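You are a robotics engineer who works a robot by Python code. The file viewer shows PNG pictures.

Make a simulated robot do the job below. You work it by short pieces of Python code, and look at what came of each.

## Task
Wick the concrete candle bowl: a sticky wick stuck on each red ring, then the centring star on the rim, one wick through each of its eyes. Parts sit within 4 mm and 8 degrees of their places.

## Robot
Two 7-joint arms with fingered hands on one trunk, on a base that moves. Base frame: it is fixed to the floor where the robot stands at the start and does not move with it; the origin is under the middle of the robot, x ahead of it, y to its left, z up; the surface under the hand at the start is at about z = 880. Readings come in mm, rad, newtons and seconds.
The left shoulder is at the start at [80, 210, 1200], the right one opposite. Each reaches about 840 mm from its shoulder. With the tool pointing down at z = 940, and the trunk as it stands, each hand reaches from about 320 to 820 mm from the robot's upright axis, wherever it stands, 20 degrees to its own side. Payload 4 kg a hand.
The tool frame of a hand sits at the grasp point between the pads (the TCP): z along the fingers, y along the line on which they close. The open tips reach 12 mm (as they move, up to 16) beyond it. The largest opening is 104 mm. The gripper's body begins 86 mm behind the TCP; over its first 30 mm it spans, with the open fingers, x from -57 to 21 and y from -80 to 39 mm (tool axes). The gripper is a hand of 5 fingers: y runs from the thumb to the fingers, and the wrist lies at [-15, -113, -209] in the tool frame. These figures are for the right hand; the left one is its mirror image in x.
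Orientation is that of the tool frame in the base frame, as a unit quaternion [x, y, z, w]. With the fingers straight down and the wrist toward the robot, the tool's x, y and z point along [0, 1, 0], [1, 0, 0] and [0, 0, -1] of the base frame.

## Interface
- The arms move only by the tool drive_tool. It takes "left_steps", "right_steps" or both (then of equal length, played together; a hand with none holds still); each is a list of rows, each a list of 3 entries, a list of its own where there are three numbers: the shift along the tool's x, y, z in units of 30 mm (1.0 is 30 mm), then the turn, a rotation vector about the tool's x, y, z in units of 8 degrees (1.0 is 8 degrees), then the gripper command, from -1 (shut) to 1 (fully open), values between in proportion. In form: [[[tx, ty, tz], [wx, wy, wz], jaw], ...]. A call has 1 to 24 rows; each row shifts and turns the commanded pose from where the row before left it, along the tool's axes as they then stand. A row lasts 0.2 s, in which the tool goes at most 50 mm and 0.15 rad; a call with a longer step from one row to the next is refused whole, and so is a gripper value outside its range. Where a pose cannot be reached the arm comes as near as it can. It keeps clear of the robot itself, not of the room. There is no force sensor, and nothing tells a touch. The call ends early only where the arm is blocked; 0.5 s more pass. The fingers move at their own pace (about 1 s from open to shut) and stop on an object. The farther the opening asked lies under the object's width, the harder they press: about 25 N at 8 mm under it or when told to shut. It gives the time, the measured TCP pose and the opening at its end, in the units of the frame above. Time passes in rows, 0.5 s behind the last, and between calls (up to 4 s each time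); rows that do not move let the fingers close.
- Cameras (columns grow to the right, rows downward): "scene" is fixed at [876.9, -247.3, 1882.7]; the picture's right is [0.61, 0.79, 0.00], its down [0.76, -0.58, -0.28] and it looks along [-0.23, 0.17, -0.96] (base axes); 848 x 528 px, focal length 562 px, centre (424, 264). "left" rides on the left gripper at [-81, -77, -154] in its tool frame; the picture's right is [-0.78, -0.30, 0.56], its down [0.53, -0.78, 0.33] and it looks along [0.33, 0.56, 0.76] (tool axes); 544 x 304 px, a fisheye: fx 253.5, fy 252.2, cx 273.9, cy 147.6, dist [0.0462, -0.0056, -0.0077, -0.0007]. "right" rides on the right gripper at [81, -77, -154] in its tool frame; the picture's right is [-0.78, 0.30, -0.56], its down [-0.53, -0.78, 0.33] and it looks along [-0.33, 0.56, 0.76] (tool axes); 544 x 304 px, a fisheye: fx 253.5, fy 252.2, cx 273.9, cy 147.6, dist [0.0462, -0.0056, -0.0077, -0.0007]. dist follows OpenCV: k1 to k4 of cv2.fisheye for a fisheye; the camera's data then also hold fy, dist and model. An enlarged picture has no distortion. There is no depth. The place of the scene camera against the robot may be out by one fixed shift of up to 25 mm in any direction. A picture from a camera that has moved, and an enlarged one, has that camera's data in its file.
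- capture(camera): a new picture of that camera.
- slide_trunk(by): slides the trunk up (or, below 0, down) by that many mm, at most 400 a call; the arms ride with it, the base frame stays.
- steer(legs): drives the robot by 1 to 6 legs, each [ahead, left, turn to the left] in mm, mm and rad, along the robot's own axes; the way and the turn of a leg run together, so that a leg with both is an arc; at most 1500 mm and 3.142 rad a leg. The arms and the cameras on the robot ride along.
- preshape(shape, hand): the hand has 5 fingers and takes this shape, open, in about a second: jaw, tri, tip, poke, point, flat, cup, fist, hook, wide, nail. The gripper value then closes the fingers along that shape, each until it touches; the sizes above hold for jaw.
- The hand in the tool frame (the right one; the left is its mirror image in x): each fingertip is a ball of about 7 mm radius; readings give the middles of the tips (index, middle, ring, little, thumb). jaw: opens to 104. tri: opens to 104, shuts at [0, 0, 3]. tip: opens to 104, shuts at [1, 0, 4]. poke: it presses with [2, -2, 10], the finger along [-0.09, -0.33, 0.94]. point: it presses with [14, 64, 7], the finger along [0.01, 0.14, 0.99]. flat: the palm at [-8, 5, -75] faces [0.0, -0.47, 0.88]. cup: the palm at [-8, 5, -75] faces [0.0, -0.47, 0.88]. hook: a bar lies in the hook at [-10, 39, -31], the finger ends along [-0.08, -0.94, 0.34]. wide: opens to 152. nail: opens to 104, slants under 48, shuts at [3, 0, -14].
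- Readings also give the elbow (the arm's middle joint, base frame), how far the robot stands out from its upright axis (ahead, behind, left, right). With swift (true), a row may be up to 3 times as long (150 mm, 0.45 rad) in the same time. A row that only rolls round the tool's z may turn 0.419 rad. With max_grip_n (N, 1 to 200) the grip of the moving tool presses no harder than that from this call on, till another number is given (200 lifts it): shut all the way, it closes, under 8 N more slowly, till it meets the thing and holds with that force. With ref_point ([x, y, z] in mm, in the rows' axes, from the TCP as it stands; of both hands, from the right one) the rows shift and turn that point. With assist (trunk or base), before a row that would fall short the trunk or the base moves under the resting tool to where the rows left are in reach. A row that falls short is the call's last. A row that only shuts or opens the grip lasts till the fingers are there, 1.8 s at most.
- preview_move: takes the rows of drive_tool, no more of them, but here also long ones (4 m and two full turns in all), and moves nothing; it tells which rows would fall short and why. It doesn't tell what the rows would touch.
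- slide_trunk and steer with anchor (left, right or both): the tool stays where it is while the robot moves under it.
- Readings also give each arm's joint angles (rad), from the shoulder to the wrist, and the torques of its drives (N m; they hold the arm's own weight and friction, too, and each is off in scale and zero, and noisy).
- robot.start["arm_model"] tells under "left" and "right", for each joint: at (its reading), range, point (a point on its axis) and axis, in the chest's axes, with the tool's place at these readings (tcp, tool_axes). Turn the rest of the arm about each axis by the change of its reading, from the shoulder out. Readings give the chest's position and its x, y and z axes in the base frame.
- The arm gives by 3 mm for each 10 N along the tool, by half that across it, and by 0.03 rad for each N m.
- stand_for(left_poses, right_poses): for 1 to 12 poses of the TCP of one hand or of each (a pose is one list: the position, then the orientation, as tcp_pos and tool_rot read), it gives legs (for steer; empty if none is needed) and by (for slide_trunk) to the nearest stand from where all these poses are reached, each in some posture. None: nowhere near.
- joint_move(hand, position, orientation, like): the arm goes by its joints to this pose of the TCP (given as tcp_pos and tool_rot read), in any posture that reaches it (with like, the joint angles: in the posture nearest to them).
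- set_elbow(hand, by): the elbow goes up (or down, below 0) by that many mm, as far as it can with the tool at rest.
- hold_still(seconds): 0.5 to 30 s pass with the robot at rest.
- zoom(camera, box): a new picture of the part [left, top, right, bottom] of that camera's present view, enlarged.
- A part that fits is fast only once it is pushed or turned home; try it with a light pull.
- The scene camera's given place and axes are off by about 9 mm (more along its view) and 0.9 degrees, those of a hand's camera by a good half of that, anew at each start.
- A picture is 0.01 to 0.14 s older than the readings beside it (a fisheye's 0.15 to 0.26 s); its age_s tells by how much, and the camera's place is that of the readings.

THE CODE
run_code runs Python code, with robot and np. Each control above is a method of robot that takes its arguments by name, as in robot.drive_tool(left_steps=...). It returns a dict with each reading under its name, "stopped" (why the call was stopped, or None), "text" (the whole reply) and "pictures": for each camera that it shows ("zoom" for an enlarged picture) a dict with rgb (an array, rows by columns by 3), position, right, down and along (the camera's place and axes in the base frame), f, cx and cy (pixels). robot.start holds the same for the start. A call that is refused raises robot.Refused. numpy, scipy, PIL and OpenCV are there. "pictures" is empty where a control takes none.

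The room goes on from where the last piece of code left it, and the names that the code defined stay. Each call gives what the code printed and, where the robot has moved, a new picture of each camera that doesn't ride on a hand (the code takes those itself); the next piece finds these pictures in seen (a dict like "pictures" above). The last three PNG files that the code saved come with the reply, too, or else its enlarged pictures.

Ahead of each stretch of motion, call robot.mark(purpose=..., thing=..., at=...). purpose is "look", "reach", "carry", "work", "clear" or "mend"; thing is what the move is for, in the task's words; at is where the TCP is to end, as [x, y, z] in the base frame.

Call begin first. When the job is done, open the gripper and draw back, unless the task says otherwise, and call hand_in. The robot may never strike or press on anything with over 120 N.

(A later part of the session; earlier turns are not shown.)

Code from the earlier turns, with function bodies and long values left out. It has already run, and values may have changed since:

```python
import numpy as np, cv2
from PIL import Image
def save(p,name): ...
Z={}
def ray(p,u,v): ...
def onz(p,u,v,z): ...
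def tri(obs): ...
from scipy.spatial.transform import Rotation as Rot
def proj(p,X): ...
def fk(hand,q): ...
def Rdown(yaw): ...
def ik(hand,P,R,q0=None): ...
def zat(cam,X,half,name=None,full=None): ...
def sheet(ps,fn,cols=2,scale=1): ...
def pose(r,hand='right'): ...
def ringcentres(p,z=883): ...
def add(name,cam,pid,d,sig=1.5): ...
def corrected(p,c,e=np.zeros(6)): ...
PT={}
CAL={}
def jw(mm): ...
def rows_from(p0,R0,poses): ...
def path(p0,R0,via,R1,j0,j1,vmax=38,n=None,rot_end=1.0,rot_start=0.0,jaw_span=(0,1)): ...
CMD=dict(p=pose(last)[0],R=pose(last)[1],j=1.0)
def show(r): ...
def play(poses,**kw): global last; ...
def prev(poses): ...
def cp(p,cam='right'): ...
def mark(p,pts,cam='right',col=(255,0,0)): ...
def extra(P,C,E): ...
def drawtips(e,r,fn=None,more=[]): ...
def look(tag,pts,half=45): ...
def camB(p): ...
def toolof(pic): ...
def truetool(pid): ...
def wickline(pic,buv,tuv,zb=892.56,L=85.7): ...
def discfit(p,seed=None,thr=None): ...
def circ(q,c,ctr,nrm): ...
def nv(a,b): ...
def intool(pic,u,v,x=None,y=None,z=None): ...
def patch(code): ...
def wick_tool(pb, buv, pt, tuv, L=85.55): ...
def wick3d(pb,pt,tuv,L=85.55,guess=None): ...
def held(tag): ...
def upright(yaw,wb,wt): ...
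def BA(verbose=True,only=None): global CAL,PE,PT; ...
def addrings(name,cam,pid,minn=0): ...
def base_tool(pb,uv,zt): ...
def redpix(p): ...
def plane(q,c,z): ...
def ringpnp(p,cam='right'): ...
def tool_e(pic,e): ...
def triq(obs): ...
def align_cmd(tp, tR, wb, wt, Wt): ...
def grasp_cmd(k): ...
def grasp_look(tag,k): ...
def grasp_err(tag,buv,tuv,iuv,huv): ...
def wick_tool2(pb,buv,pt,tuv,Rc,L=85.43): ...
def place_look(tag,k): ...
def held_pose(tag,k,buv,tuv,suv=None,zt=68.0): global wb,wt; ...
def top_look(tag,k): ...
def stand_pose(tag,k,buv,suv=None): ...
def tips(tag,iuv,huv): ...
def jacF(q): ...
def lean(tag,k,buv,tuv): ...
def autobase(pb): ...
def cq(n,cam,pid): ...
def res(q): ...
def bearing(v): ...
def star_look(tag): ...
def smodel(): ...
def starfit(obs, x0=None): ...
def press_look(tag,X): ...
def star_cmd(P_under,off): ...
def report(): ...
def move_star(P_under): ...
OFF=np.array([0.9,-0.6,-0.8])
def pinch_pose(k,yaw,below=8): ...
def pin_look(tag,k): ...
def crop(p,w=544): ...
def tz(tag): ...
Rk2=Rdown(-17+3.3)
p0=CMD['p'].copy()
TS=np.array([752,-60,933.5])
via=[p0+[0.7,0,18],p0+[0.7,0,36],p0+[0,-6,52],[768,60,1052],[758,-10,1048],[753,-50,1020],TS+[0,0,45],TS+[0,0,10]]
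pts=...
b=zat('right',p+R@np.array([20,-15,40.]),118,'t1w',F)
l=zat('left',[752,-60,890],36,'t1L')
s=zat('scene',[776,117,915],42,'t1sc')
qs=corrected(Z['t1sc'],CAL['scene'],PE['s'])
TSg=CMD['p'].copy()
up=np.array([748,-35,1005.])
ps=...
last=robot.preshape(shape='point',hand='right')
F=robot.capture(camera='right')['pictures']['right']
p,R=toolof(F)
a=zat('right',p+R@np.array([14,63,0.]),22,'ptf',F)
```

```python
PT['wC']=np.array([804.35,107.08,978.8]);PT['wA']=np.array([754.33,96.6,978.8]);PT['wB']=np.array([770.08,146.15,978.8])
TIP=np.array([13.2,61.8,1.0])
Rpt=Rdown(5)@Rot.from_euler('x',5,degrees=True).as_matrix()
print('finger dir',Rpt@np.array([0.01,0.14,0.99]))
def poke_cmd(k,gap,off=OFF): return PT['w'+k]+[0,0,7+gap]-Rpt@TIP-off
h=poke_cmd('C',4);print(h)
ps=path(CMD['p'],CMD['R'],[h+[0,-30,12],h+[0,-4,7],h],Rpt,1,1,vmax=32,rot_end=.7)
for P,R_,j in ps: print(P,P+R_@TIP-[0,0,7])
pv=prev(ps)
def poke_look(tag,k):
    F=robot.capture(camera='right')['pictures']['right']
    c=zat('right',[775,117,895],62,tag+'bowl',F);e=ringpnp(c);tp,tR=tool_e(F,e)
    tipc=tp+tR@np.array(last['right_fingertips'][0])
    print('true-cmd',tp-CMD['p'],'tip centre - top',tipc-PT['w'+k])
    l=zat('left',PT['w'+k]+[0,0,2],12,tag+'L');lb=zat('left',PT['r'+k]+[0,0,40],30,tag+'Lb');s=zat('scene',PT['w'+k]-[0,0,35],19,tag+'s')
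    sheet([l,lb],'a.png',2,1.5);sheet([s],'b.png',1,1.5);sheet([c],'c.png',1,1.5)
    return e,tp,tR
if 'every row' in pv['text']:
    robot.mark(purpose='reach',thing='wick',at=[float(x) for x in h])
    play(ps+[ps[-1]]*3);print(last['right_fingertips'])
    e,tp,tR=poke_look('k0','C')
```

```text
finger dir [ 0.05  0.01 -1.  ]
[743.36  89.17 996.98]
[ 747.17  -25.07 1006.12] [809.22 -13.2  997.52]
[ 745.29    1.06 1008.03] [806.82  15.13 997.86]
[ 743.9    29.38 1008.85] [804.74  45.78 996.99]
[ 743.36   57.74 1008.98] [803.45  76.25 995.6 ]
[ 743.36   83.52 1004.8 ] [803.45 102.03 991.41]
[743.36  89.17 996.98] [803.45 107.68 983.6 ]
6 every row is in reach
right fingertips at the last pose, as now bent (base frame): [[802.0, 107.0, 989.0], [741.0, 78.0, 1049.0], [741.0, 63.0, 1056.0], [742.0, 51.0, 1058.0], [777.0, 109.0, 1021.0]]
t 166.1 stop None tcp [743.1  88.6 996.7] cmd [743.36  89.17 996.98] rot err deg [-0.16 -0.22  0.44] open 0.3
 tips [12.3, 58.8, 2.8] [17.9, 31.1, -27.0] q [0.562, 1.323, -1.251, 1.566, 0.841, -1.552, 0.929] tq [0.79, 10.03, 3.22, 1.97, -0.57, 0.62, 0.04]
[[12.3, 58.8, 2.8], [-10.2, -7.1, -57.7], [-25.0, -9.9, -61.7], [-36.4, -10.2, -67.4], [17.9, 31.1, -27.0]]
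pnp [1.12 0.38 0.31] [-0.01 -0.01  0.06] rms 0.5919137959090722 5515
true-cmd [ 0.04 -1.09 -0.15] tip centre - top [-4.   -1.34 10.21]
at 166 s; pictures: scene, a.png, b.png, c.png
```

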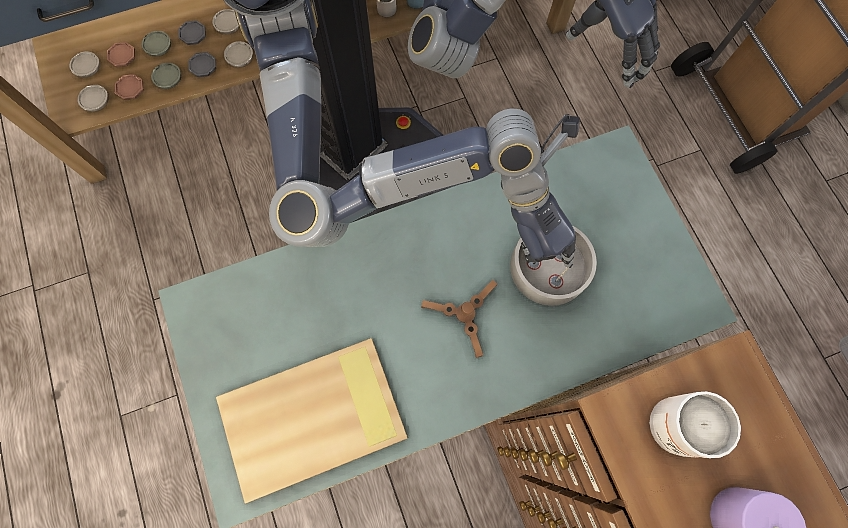

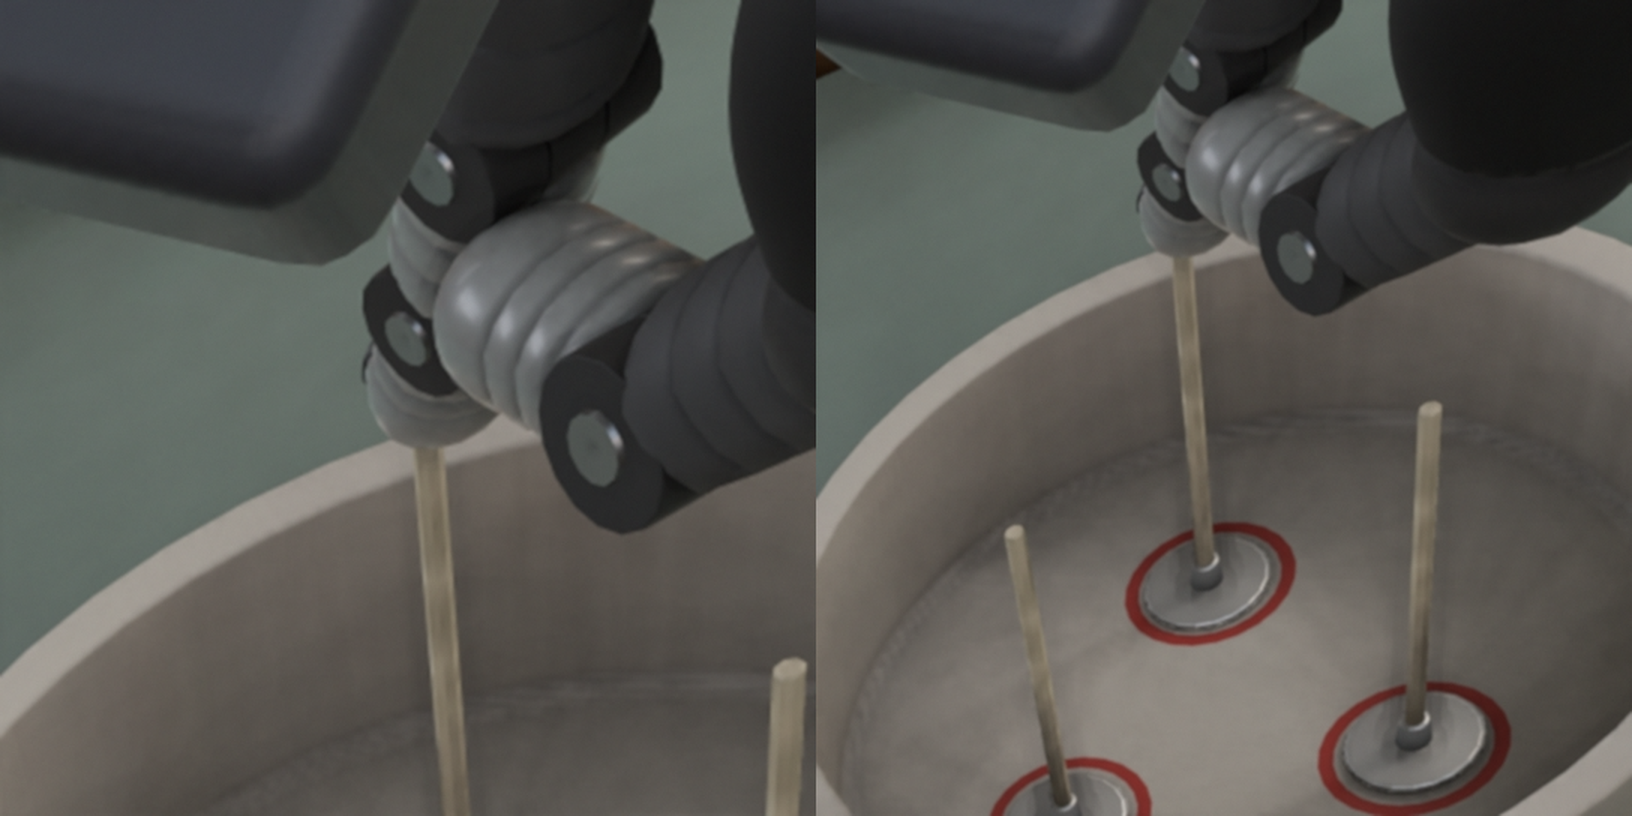

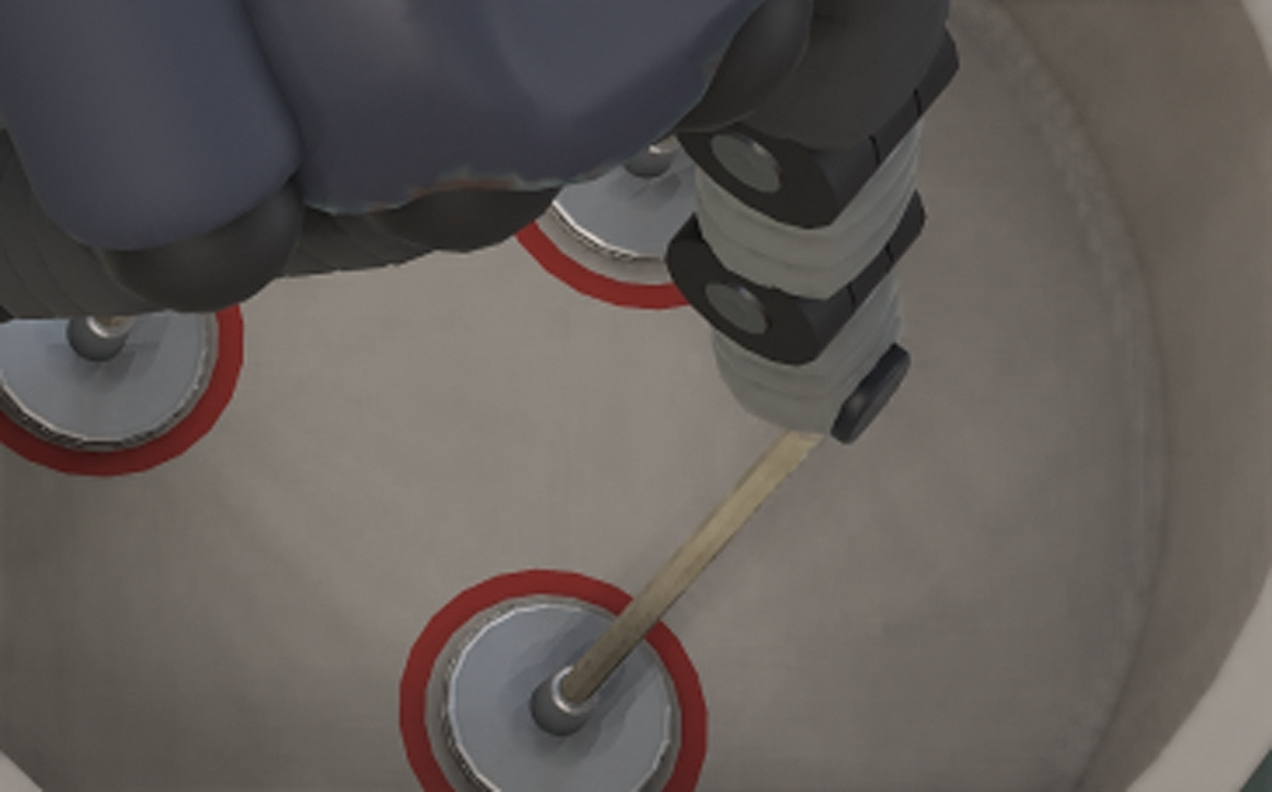

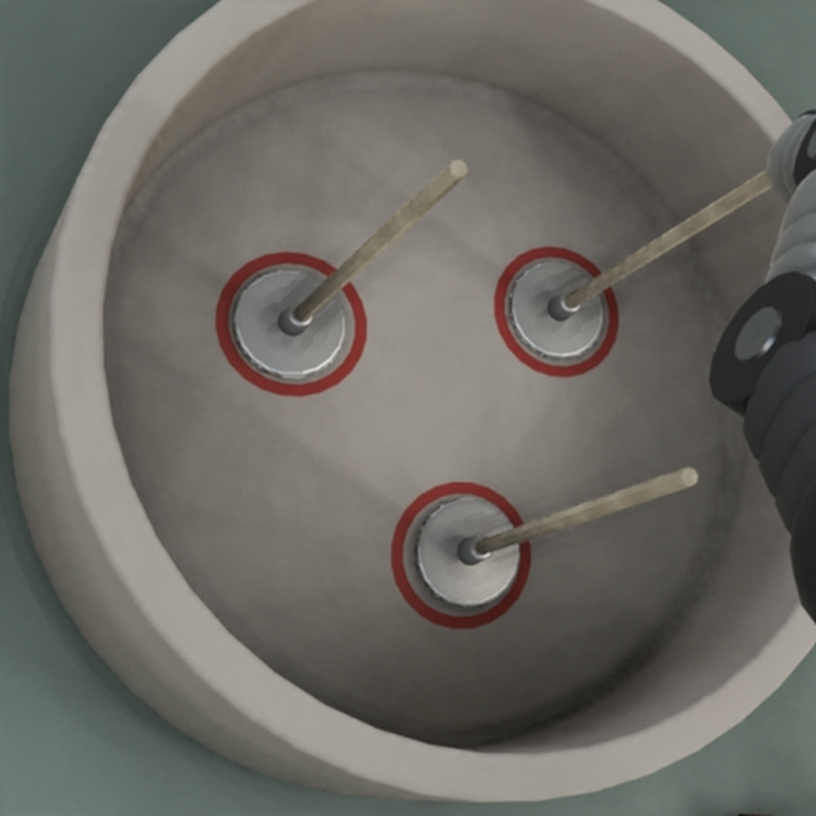

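```python
def tip_views(tag,k):
    X=PT['w'+k]+[0,0,6]
    r=zat('right',X,20,tag+'tr');l=zat('left',X,10,tag+'tl');s=zat('scene',X,10,tag+'ts')
    ims=[r['rgb'],l['rgb'],np.pad(s['rgb'][:,152:696],((0,16),(0,0),(0,0)))]
    sheet(ims,'a.png',3,1.2)
tip_views('k0','C')
print(PE.keys(),CAL.keys())
```

```text
dict_keys(['s', 'L0', 'R1', 'L1', 'R0', 'R2', 'R3', 'R5', 'R10', 'R41', 'R42']) dict_keys(['scene', 'left', 'right'])
at 166 s; pictures: a.png
```

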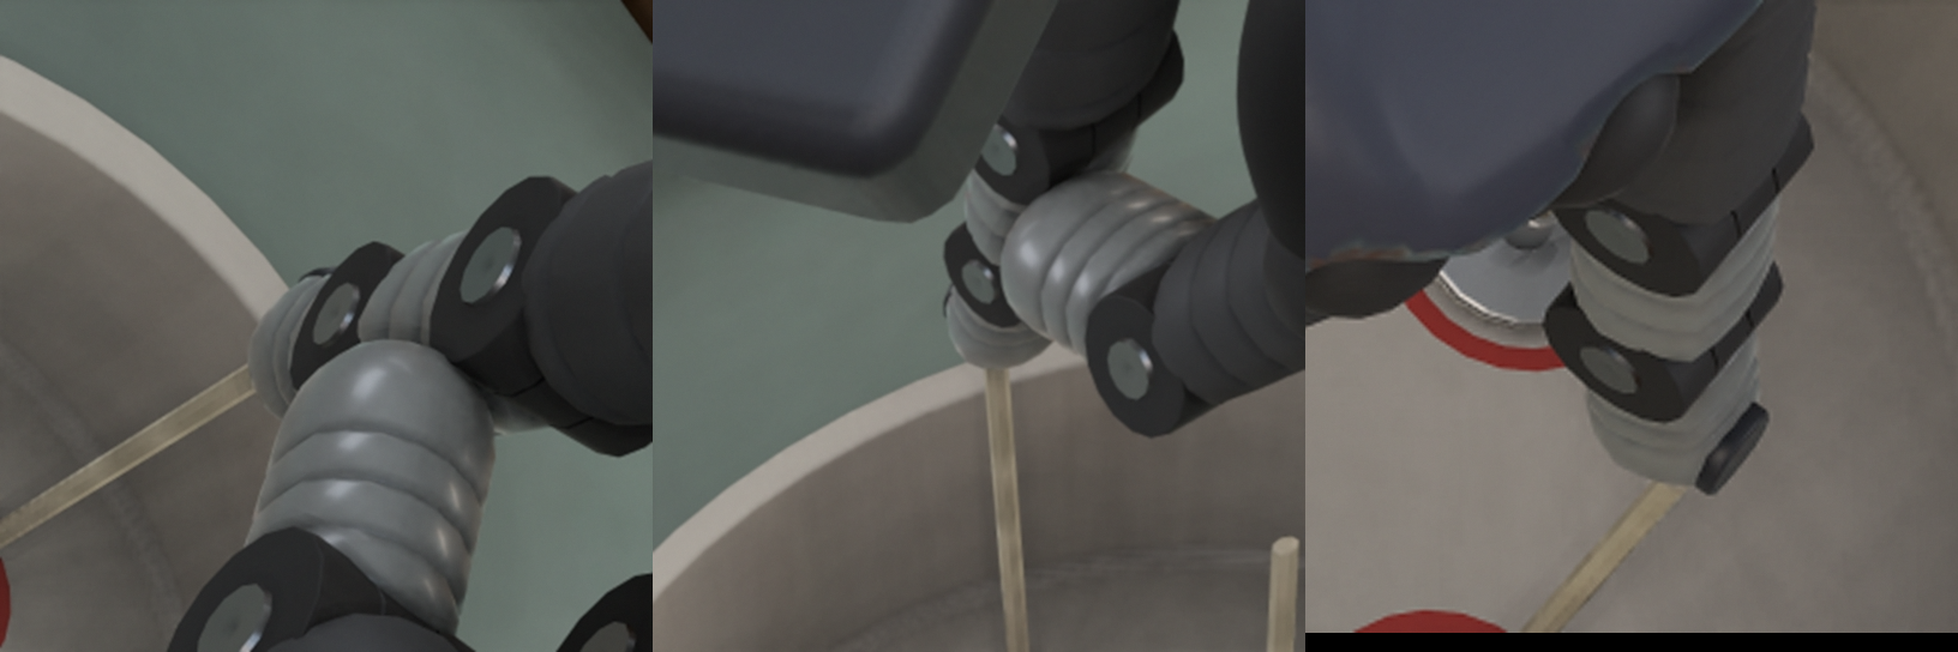

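```python
lb=zat('left',[775,117,895],26,'Lr');eL=ringpnp(lb,'left')
def overlay(tag,k,C,r=7.0,fn='a.png'):
    ims=[]
    for n,cal,ee in (('tr','right',e),('tl','left',eL),('ts','scene',PE['s'])):
        q=corrected(Z[tag+n],CAL[cal],ee);im=cv2.resize(Z[tag+n]['rgb'],None,fx=2,fy=2,interpolation=cv2.INTER_CUBIC)
        d=C-q['position'];d/=np.linalg.norm(d);u=np.cross(d,[0,0,1.]);u/=np.linalg.norm(u);v=np.cross(d,u)
        t=np.linspace(0,2*np.pi,40);pts=proj(q,C+r*(np.outer(np.cos(t),u)+np.outer(np.sin(t),v)))*2
        for x,y in pts: cv2.circle(im,(int(x),int(y)),1,(255,0,0),-1)
        for x,y in proj(q,np.array([PT['w'+k]-[0,0,z] for z in range(0,40,3)]))*2: cv2.circle(im,(int(x),int(y)),2,(0,0,255),-1)
        cx,cy=(proj(q,C)[0]*2).astype(int);cx=int(np.clip(cx,300,im.shape[1]-300));cy=int(np.clip(cy,300,im.shape[0]-300))
        ims.append(im[cy-300:cy+300,cx-300:cx+300])
    sheet(ims,fn,3,1)
tipc=tp+tR@np.array(last['right_fingertips'][0])
overlay('k0','C',tipc)
```

```text
pnp [ 2.13  0.45 -0.77] [ 0.03 -0.03 -0.04] rms 0.6047348804251855 9212
at 166 s; pictures: a.png
```

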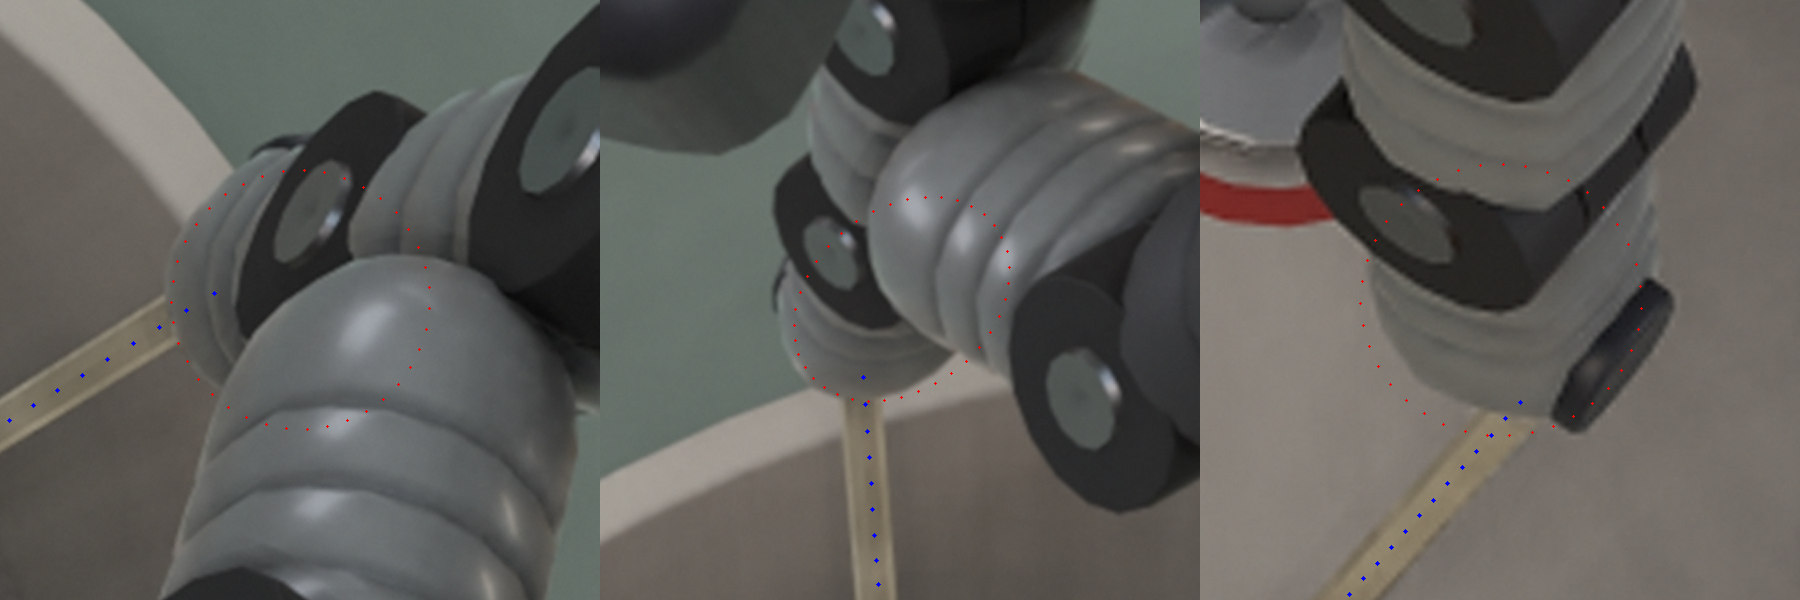

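```python
h0=CMD['p']+[4.2,0.35,-3.2]   # just touching
robot.mark(purpose='reach',thing='wick',at=[float(x) for x in h0])
play([(h0+[-1.2,0,2.6],Rpt,1),(h0+[0,0,1.4],Rpt,1),(h0+[0,0,0.6],Rpt,1),(h0+[0,0,0.6],Rpt,1),(h0+[0,0,0.6],Rpt,1)]);print(last['right_fingertips'])
def poke_chk(tag,k,adj=np.array([0,1.0,0])):
    global e,tp,tR,eL
    F=robot.capture(camera='right')['pictures']['right']
    c=zat('right',[775,117,895],62,tag+'bowl',F);e=ringpnp(c);tp,tR=tool_e(F,e)
    tipc=tp+tR@np.array(last['right_fingertips'][0])+adj
    print('true-cmd',tp-CMD['p'],'tip centre - top',tipc-PT['w'+k])
    X=PT['w'+k]+[0,0,6]
    zat('right',X,20,tag+'tr',F);FL=robot.capture(camera='left')['pictures']['left'];zat('left',X,10,tag+'tl',FL);zat('scene',X,10,tag+'ts')
    lb=zat('left',[775,117,895],26,tag+'Lr',FL);eL=ringpnp(lb,'left')
    overlay(tag,k,tipc)
    b1=zat('right',PT['r'+k]+[0,0,3],16,tag+'br',F);b2=zat('left',PT['r'+k]+[0,0,3],9,tag+'bl',FL);b3=zat('scene',PT['r'+k]+[0,0,3],9,tag+'bs')
    sheet([b1['rgb'],b2['rgb'],np.pad(b3['rgb'][:,152:696],((0,16),(0,0),(0,0)))],'b.png',3,1)
poke_chk('k1','C')
```

```text
t 167.2 stop None tcp [748.2  88.2 994.2] cmd [747.56  89.52 994.38] rot err deg [-0.16 -0.22  0.44] open 0.3
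 tips [12.3, 58.8, 2.8] [17.9, 31.1, -27.0] q [0.557, 1.319, -1.253, 1.545, 0.836, -1.538, 0.916] tq [0.37, 10.1, 3.33, 2.01, -0.63, 0.6, 0.11]
[[12.3, 58.8, 2.8], [-10.2, -7.1, -57.7], [-25.0, -9.9, -61.7], [-36.4, -10.2, -67.4], [17.9, 31.1, -27.0]]
pnp [ 0.7  -0.64 -0.3 ] [-0.01 -0.    0.01] rms 0.5937453057832832 5717
true-cmd [ 0.92 -1.43 -0.57] tip centre - top [ 1.06 -0.25  7.2 ]
pnp [ 2.02  0.4  -0.73] [ 0.03 -0.03 -0.04] rms 0.6025835185508182 9166
at 167 s; pictures: scene, a.png, b.png
```

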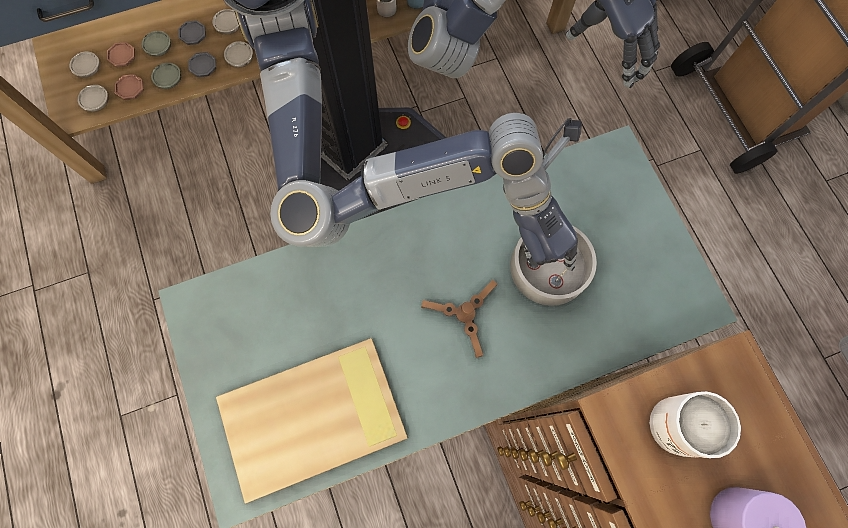

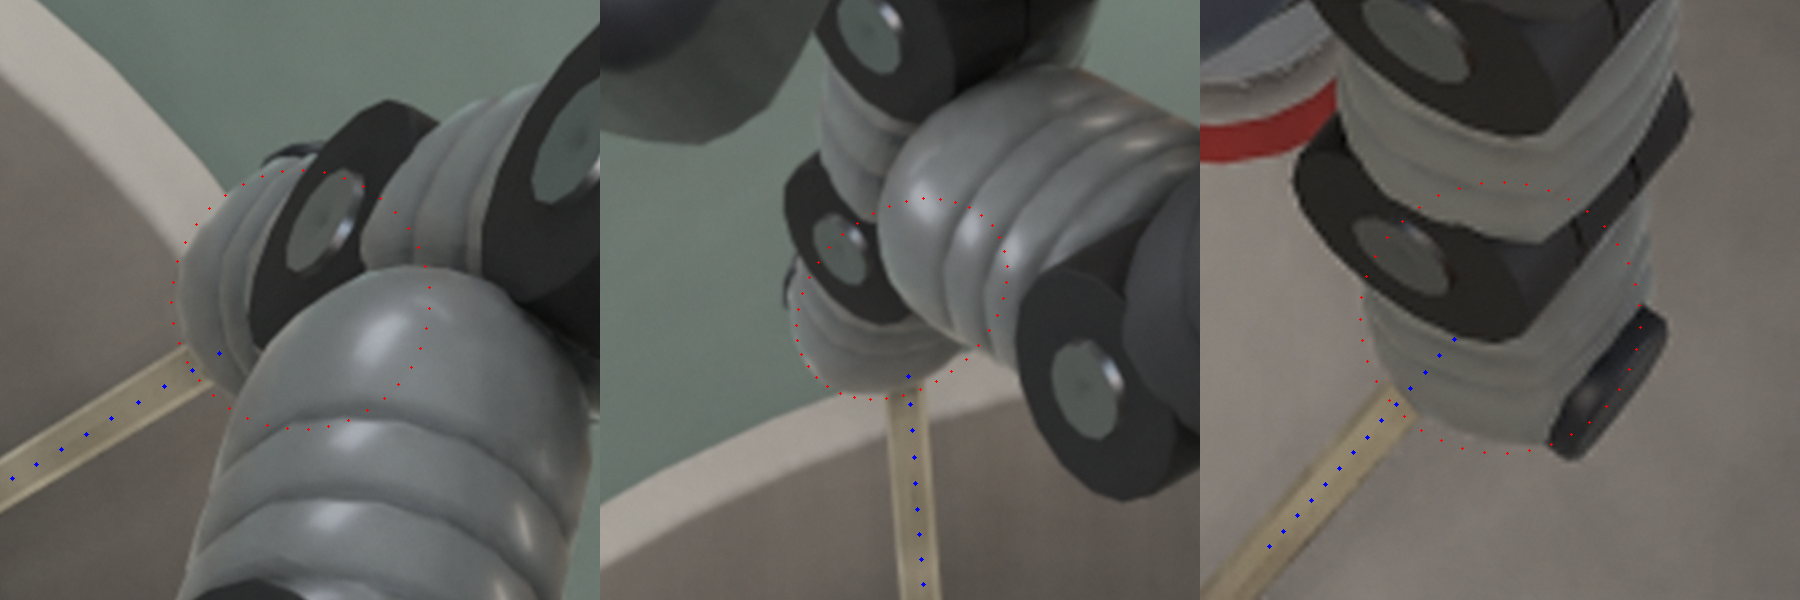

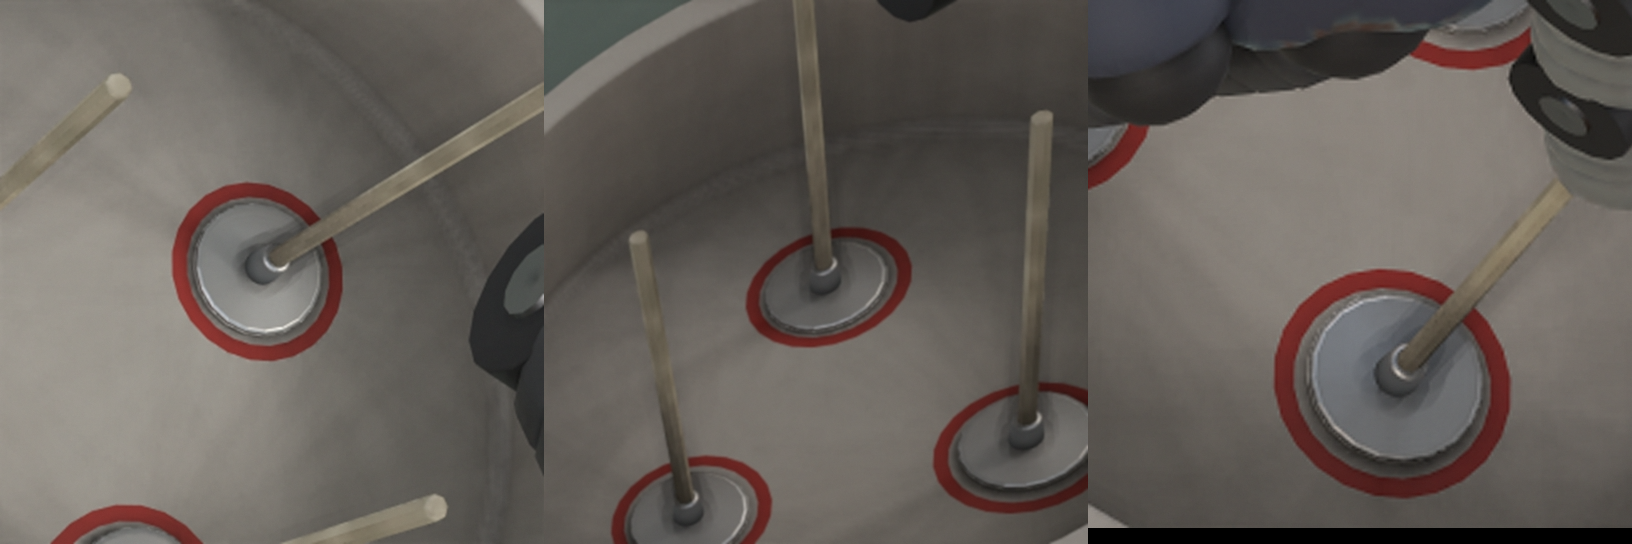

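```python
h0=CMD['p']+[-0.8,0.2,-0.3]
robot.mark(purpose='work',thing='wick',at=[float(x) for x in h0-[0,0,6]])
play([(h0,Rpt,1)]+[(h0-[0,0,dz],Rpt,1) for dz in (1.5,3.5,6,6,6,6)]);print(last['right_fingertips'])
poke_chk('k2','C')
```

```text
t 169.1 stop None tcp [747.1  90.  987.2] cmd [746.76  89.72 988.08] rot err deg [-0.16 -0.22  0.44] open 95.9
 tips [13.8, 62.1, 0.1] [17.9, 31.1, -27.0] q [0.56, 1.304, -1.264, 1.552, 0.822, -1.531, 0.922] tq [0.29, 10.06, 3.47, 2.21, -0.58, 0.68, 0.05]
[[13.8, 62.1, 0.1], [-10.2, -7.1, -57.7], [-25.0, -9.9, -61.7], [-36.4, -10.2, -67.4], [17.9, 31.1, -27.0]]
pnp [ 0.94 -0.55  0.09] [-0.02 -0.01  0.04] rms 0.5936210497465264 5950
true-cmd [ 0.34 -1.5  -0.84] tip centre - top [3.05 1.69 2.99]
pnp [ 1.8   0.49 -0.67] [ 0.03 -0.02 -0.04] rms 0.6009860952994616 9179
at 169 s; pictures: scene, a.png, b.png
```

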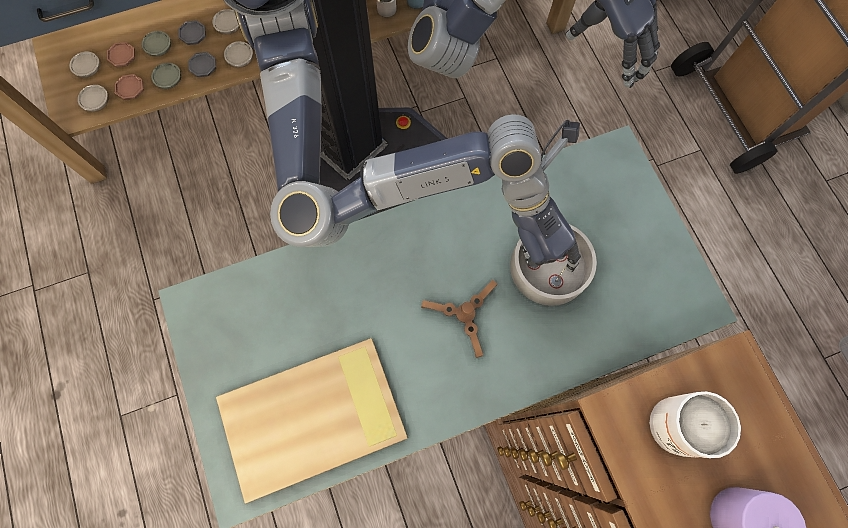

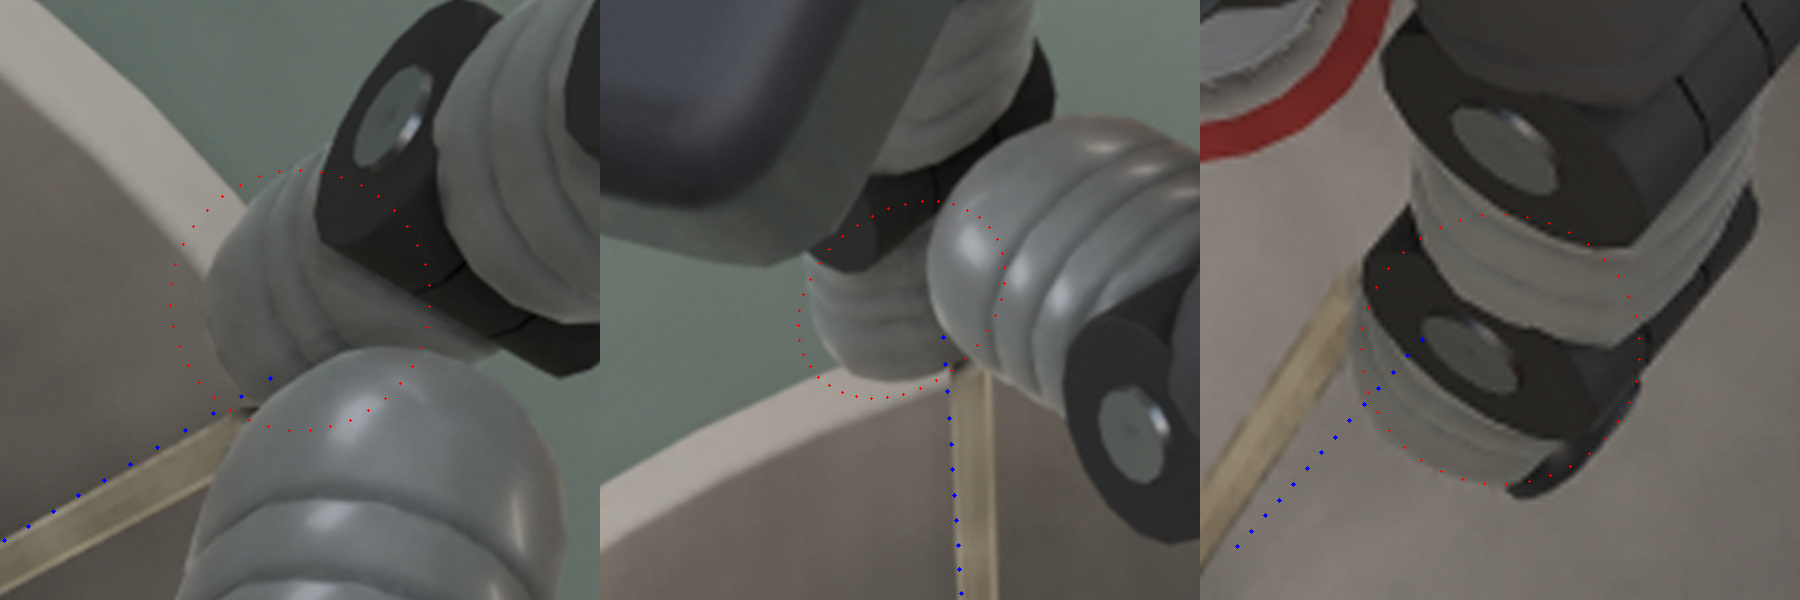

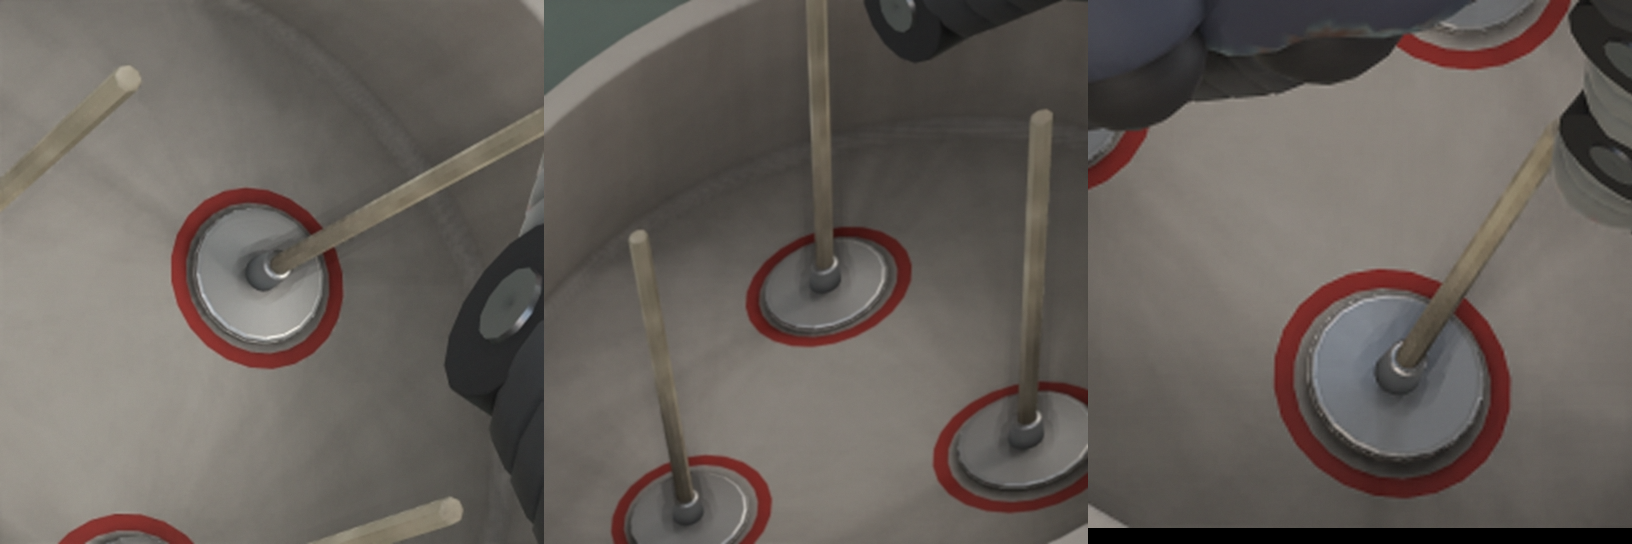

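```python
p0=CMD['p'].copy();h1=p0+[-2.9,-1.0,5.6]
robot.mark(purpose='mend',thing='wick',at=[float(x) for x in h1])
play([(p0+[0,0,2.5],Rpt,1),(p0+[-0.3,0,5.2],Rpt,1),(h1+[1,0.4,0.3],Rpt,1),(h1,Rpt,1),(h1,Rpt,1),(h1,Rpt,1),(h1,Rpt,1)]);print(last['right_fingertips'])
poke_chk('k3','C',adj=np.zeros(3))
```

```text
t 170.6 stop None tcp [743.6  88.  993.8] cmd [743.86  88.72 993.68] rot err deg [-0.16 -0.22  0.44] open 95.9
 tips [13.8, 62.1, 0.1] [17.9, 31.1, -27.0] q [0.562, 1.312, -1.251, 1.562, 0.831, -1.548, 0.922] tq [0.63, 10.02, 3.2, 1.58, -0.61, 0.64, 0.08]
[[13.8, 62.1, 0.1], [-10.2, -7.1, -57.7], [-25.0, -9.9, -61.7], [-36.4, -10.2, -67.4], [17.9, 31.1, -27.0]]
pnp [ 0.8  -0.71  0.49] [-0.02 -0.01  0.02] rms 0.5948761549024325 5687
true-cmd [ 0.85 -1.42  0.17] tip centre - top [ 0.64 -0.22  9.6 ]
pnp [ 2.08  0.46 -0.76] [ 0.03 -0.03 -0.04] rms 0.6065889847307792 9233
at 171 s; pictures: scene, a.png, b.png
```

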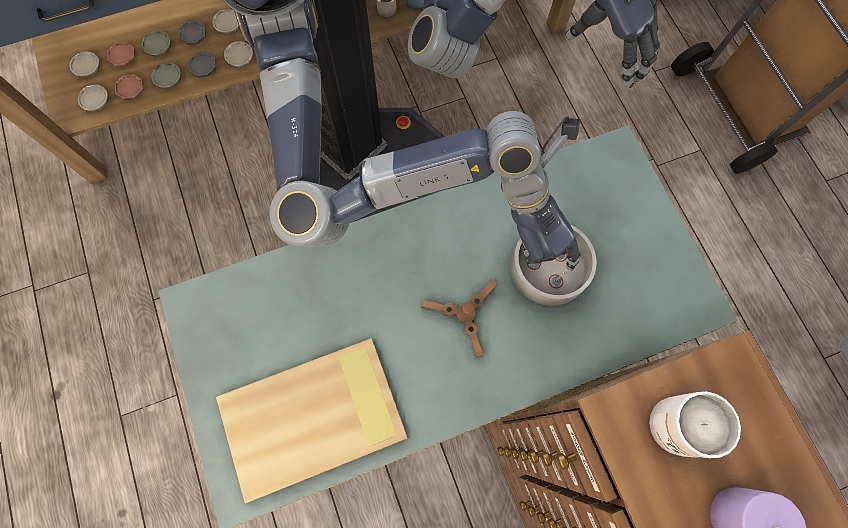

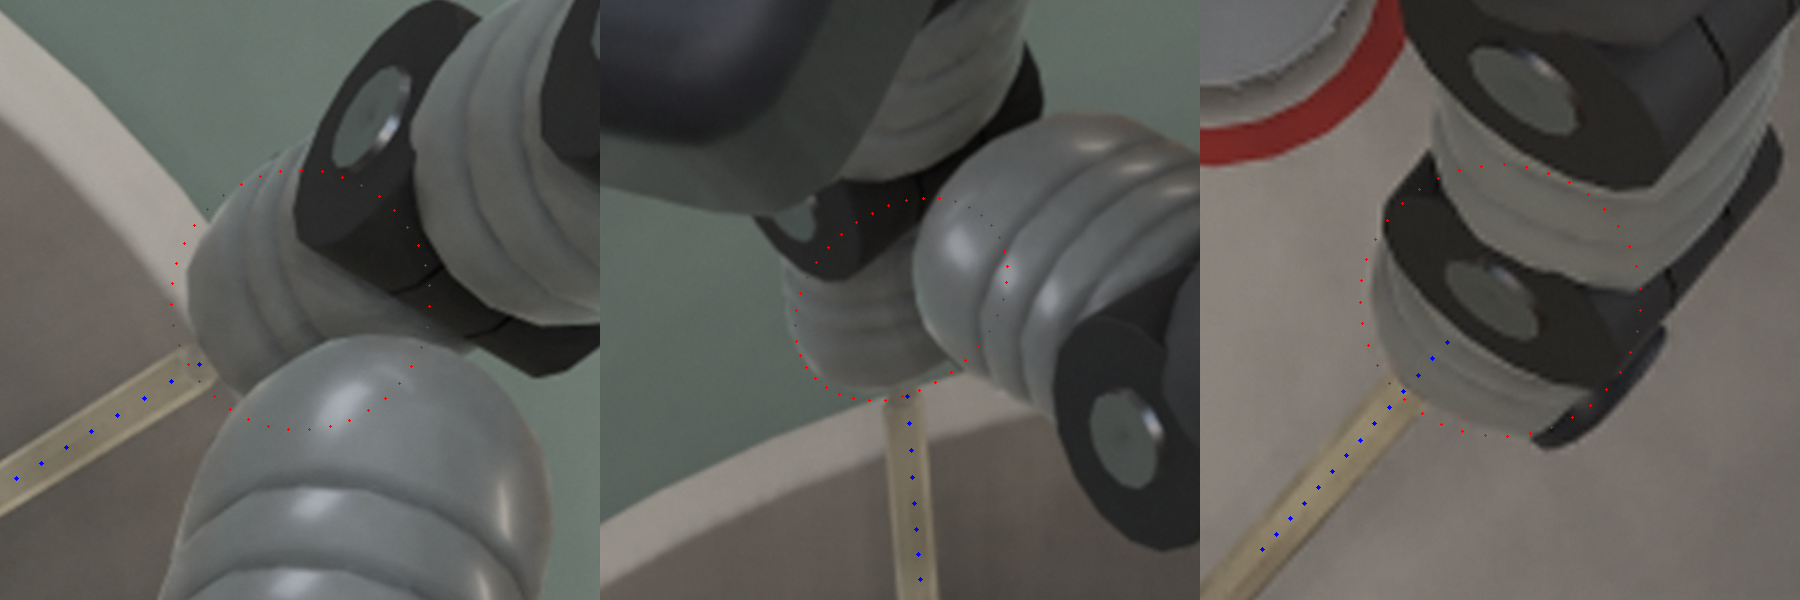

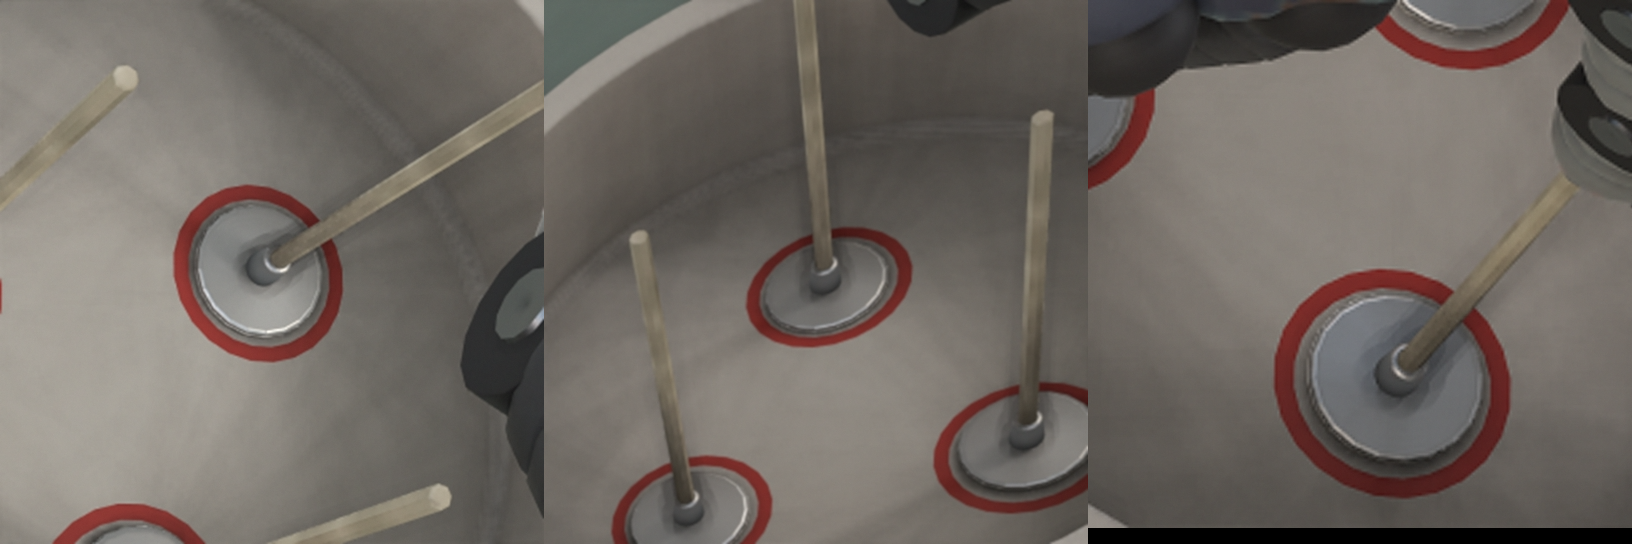

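```python
h0=CMD['p']+[-0.6,0.1,-2.2]
robot.mark(purpose='work',thing='wick',at=[float(x) for x in h0-[0,0,5]])
play([(h0+[0,0,1.0],Rpt,1)]+[(h0-[0,0,dz],Rpt,1) for dz in (0.5,2.5,5,5,5,5)]);print(last['right_fingertips'])
poke_chk('k4','C',adj=np.zeros(3))
```

```text
t 172.2 stop None tcp [742.6  89.1 987.5] cmd [743.26  88.82 986.48] rot err deg [ 0.02 -0.53  0.44] open 0.0
 tips [15.1, 63.6, 0.5] [17.9, 31.1, -27.0] q [0.571, 1.312, -1.276, 1.567, 0.831, -1.525, 0.937] tq [0.89, 8.62, 2.82, 2.28, -0.34, 0.31, 0.02]
[[15.1, 63.6, 0.5], [-10.2, -7.1, -57.7], [-25.0, -9.9, -61.7], [-36.4, -10.2, -67.4], [17.9, 31.1, -27.0]]
pnp [ 1.07 -0.51  0.3 ] [-0.02 -0.01  0.04] rms 0.5947113054161386 5884
true-cmd [ 0.89 -0.95  0.87] tip centre - top [1.47 1.71 2.96]
pnp [ 2.2   0.38 -0.75] [ 0.03 -0.03 -0.04] rms 0.6042926031210186 9188
at 172 s; pictures: scene, a.png, b.png
```

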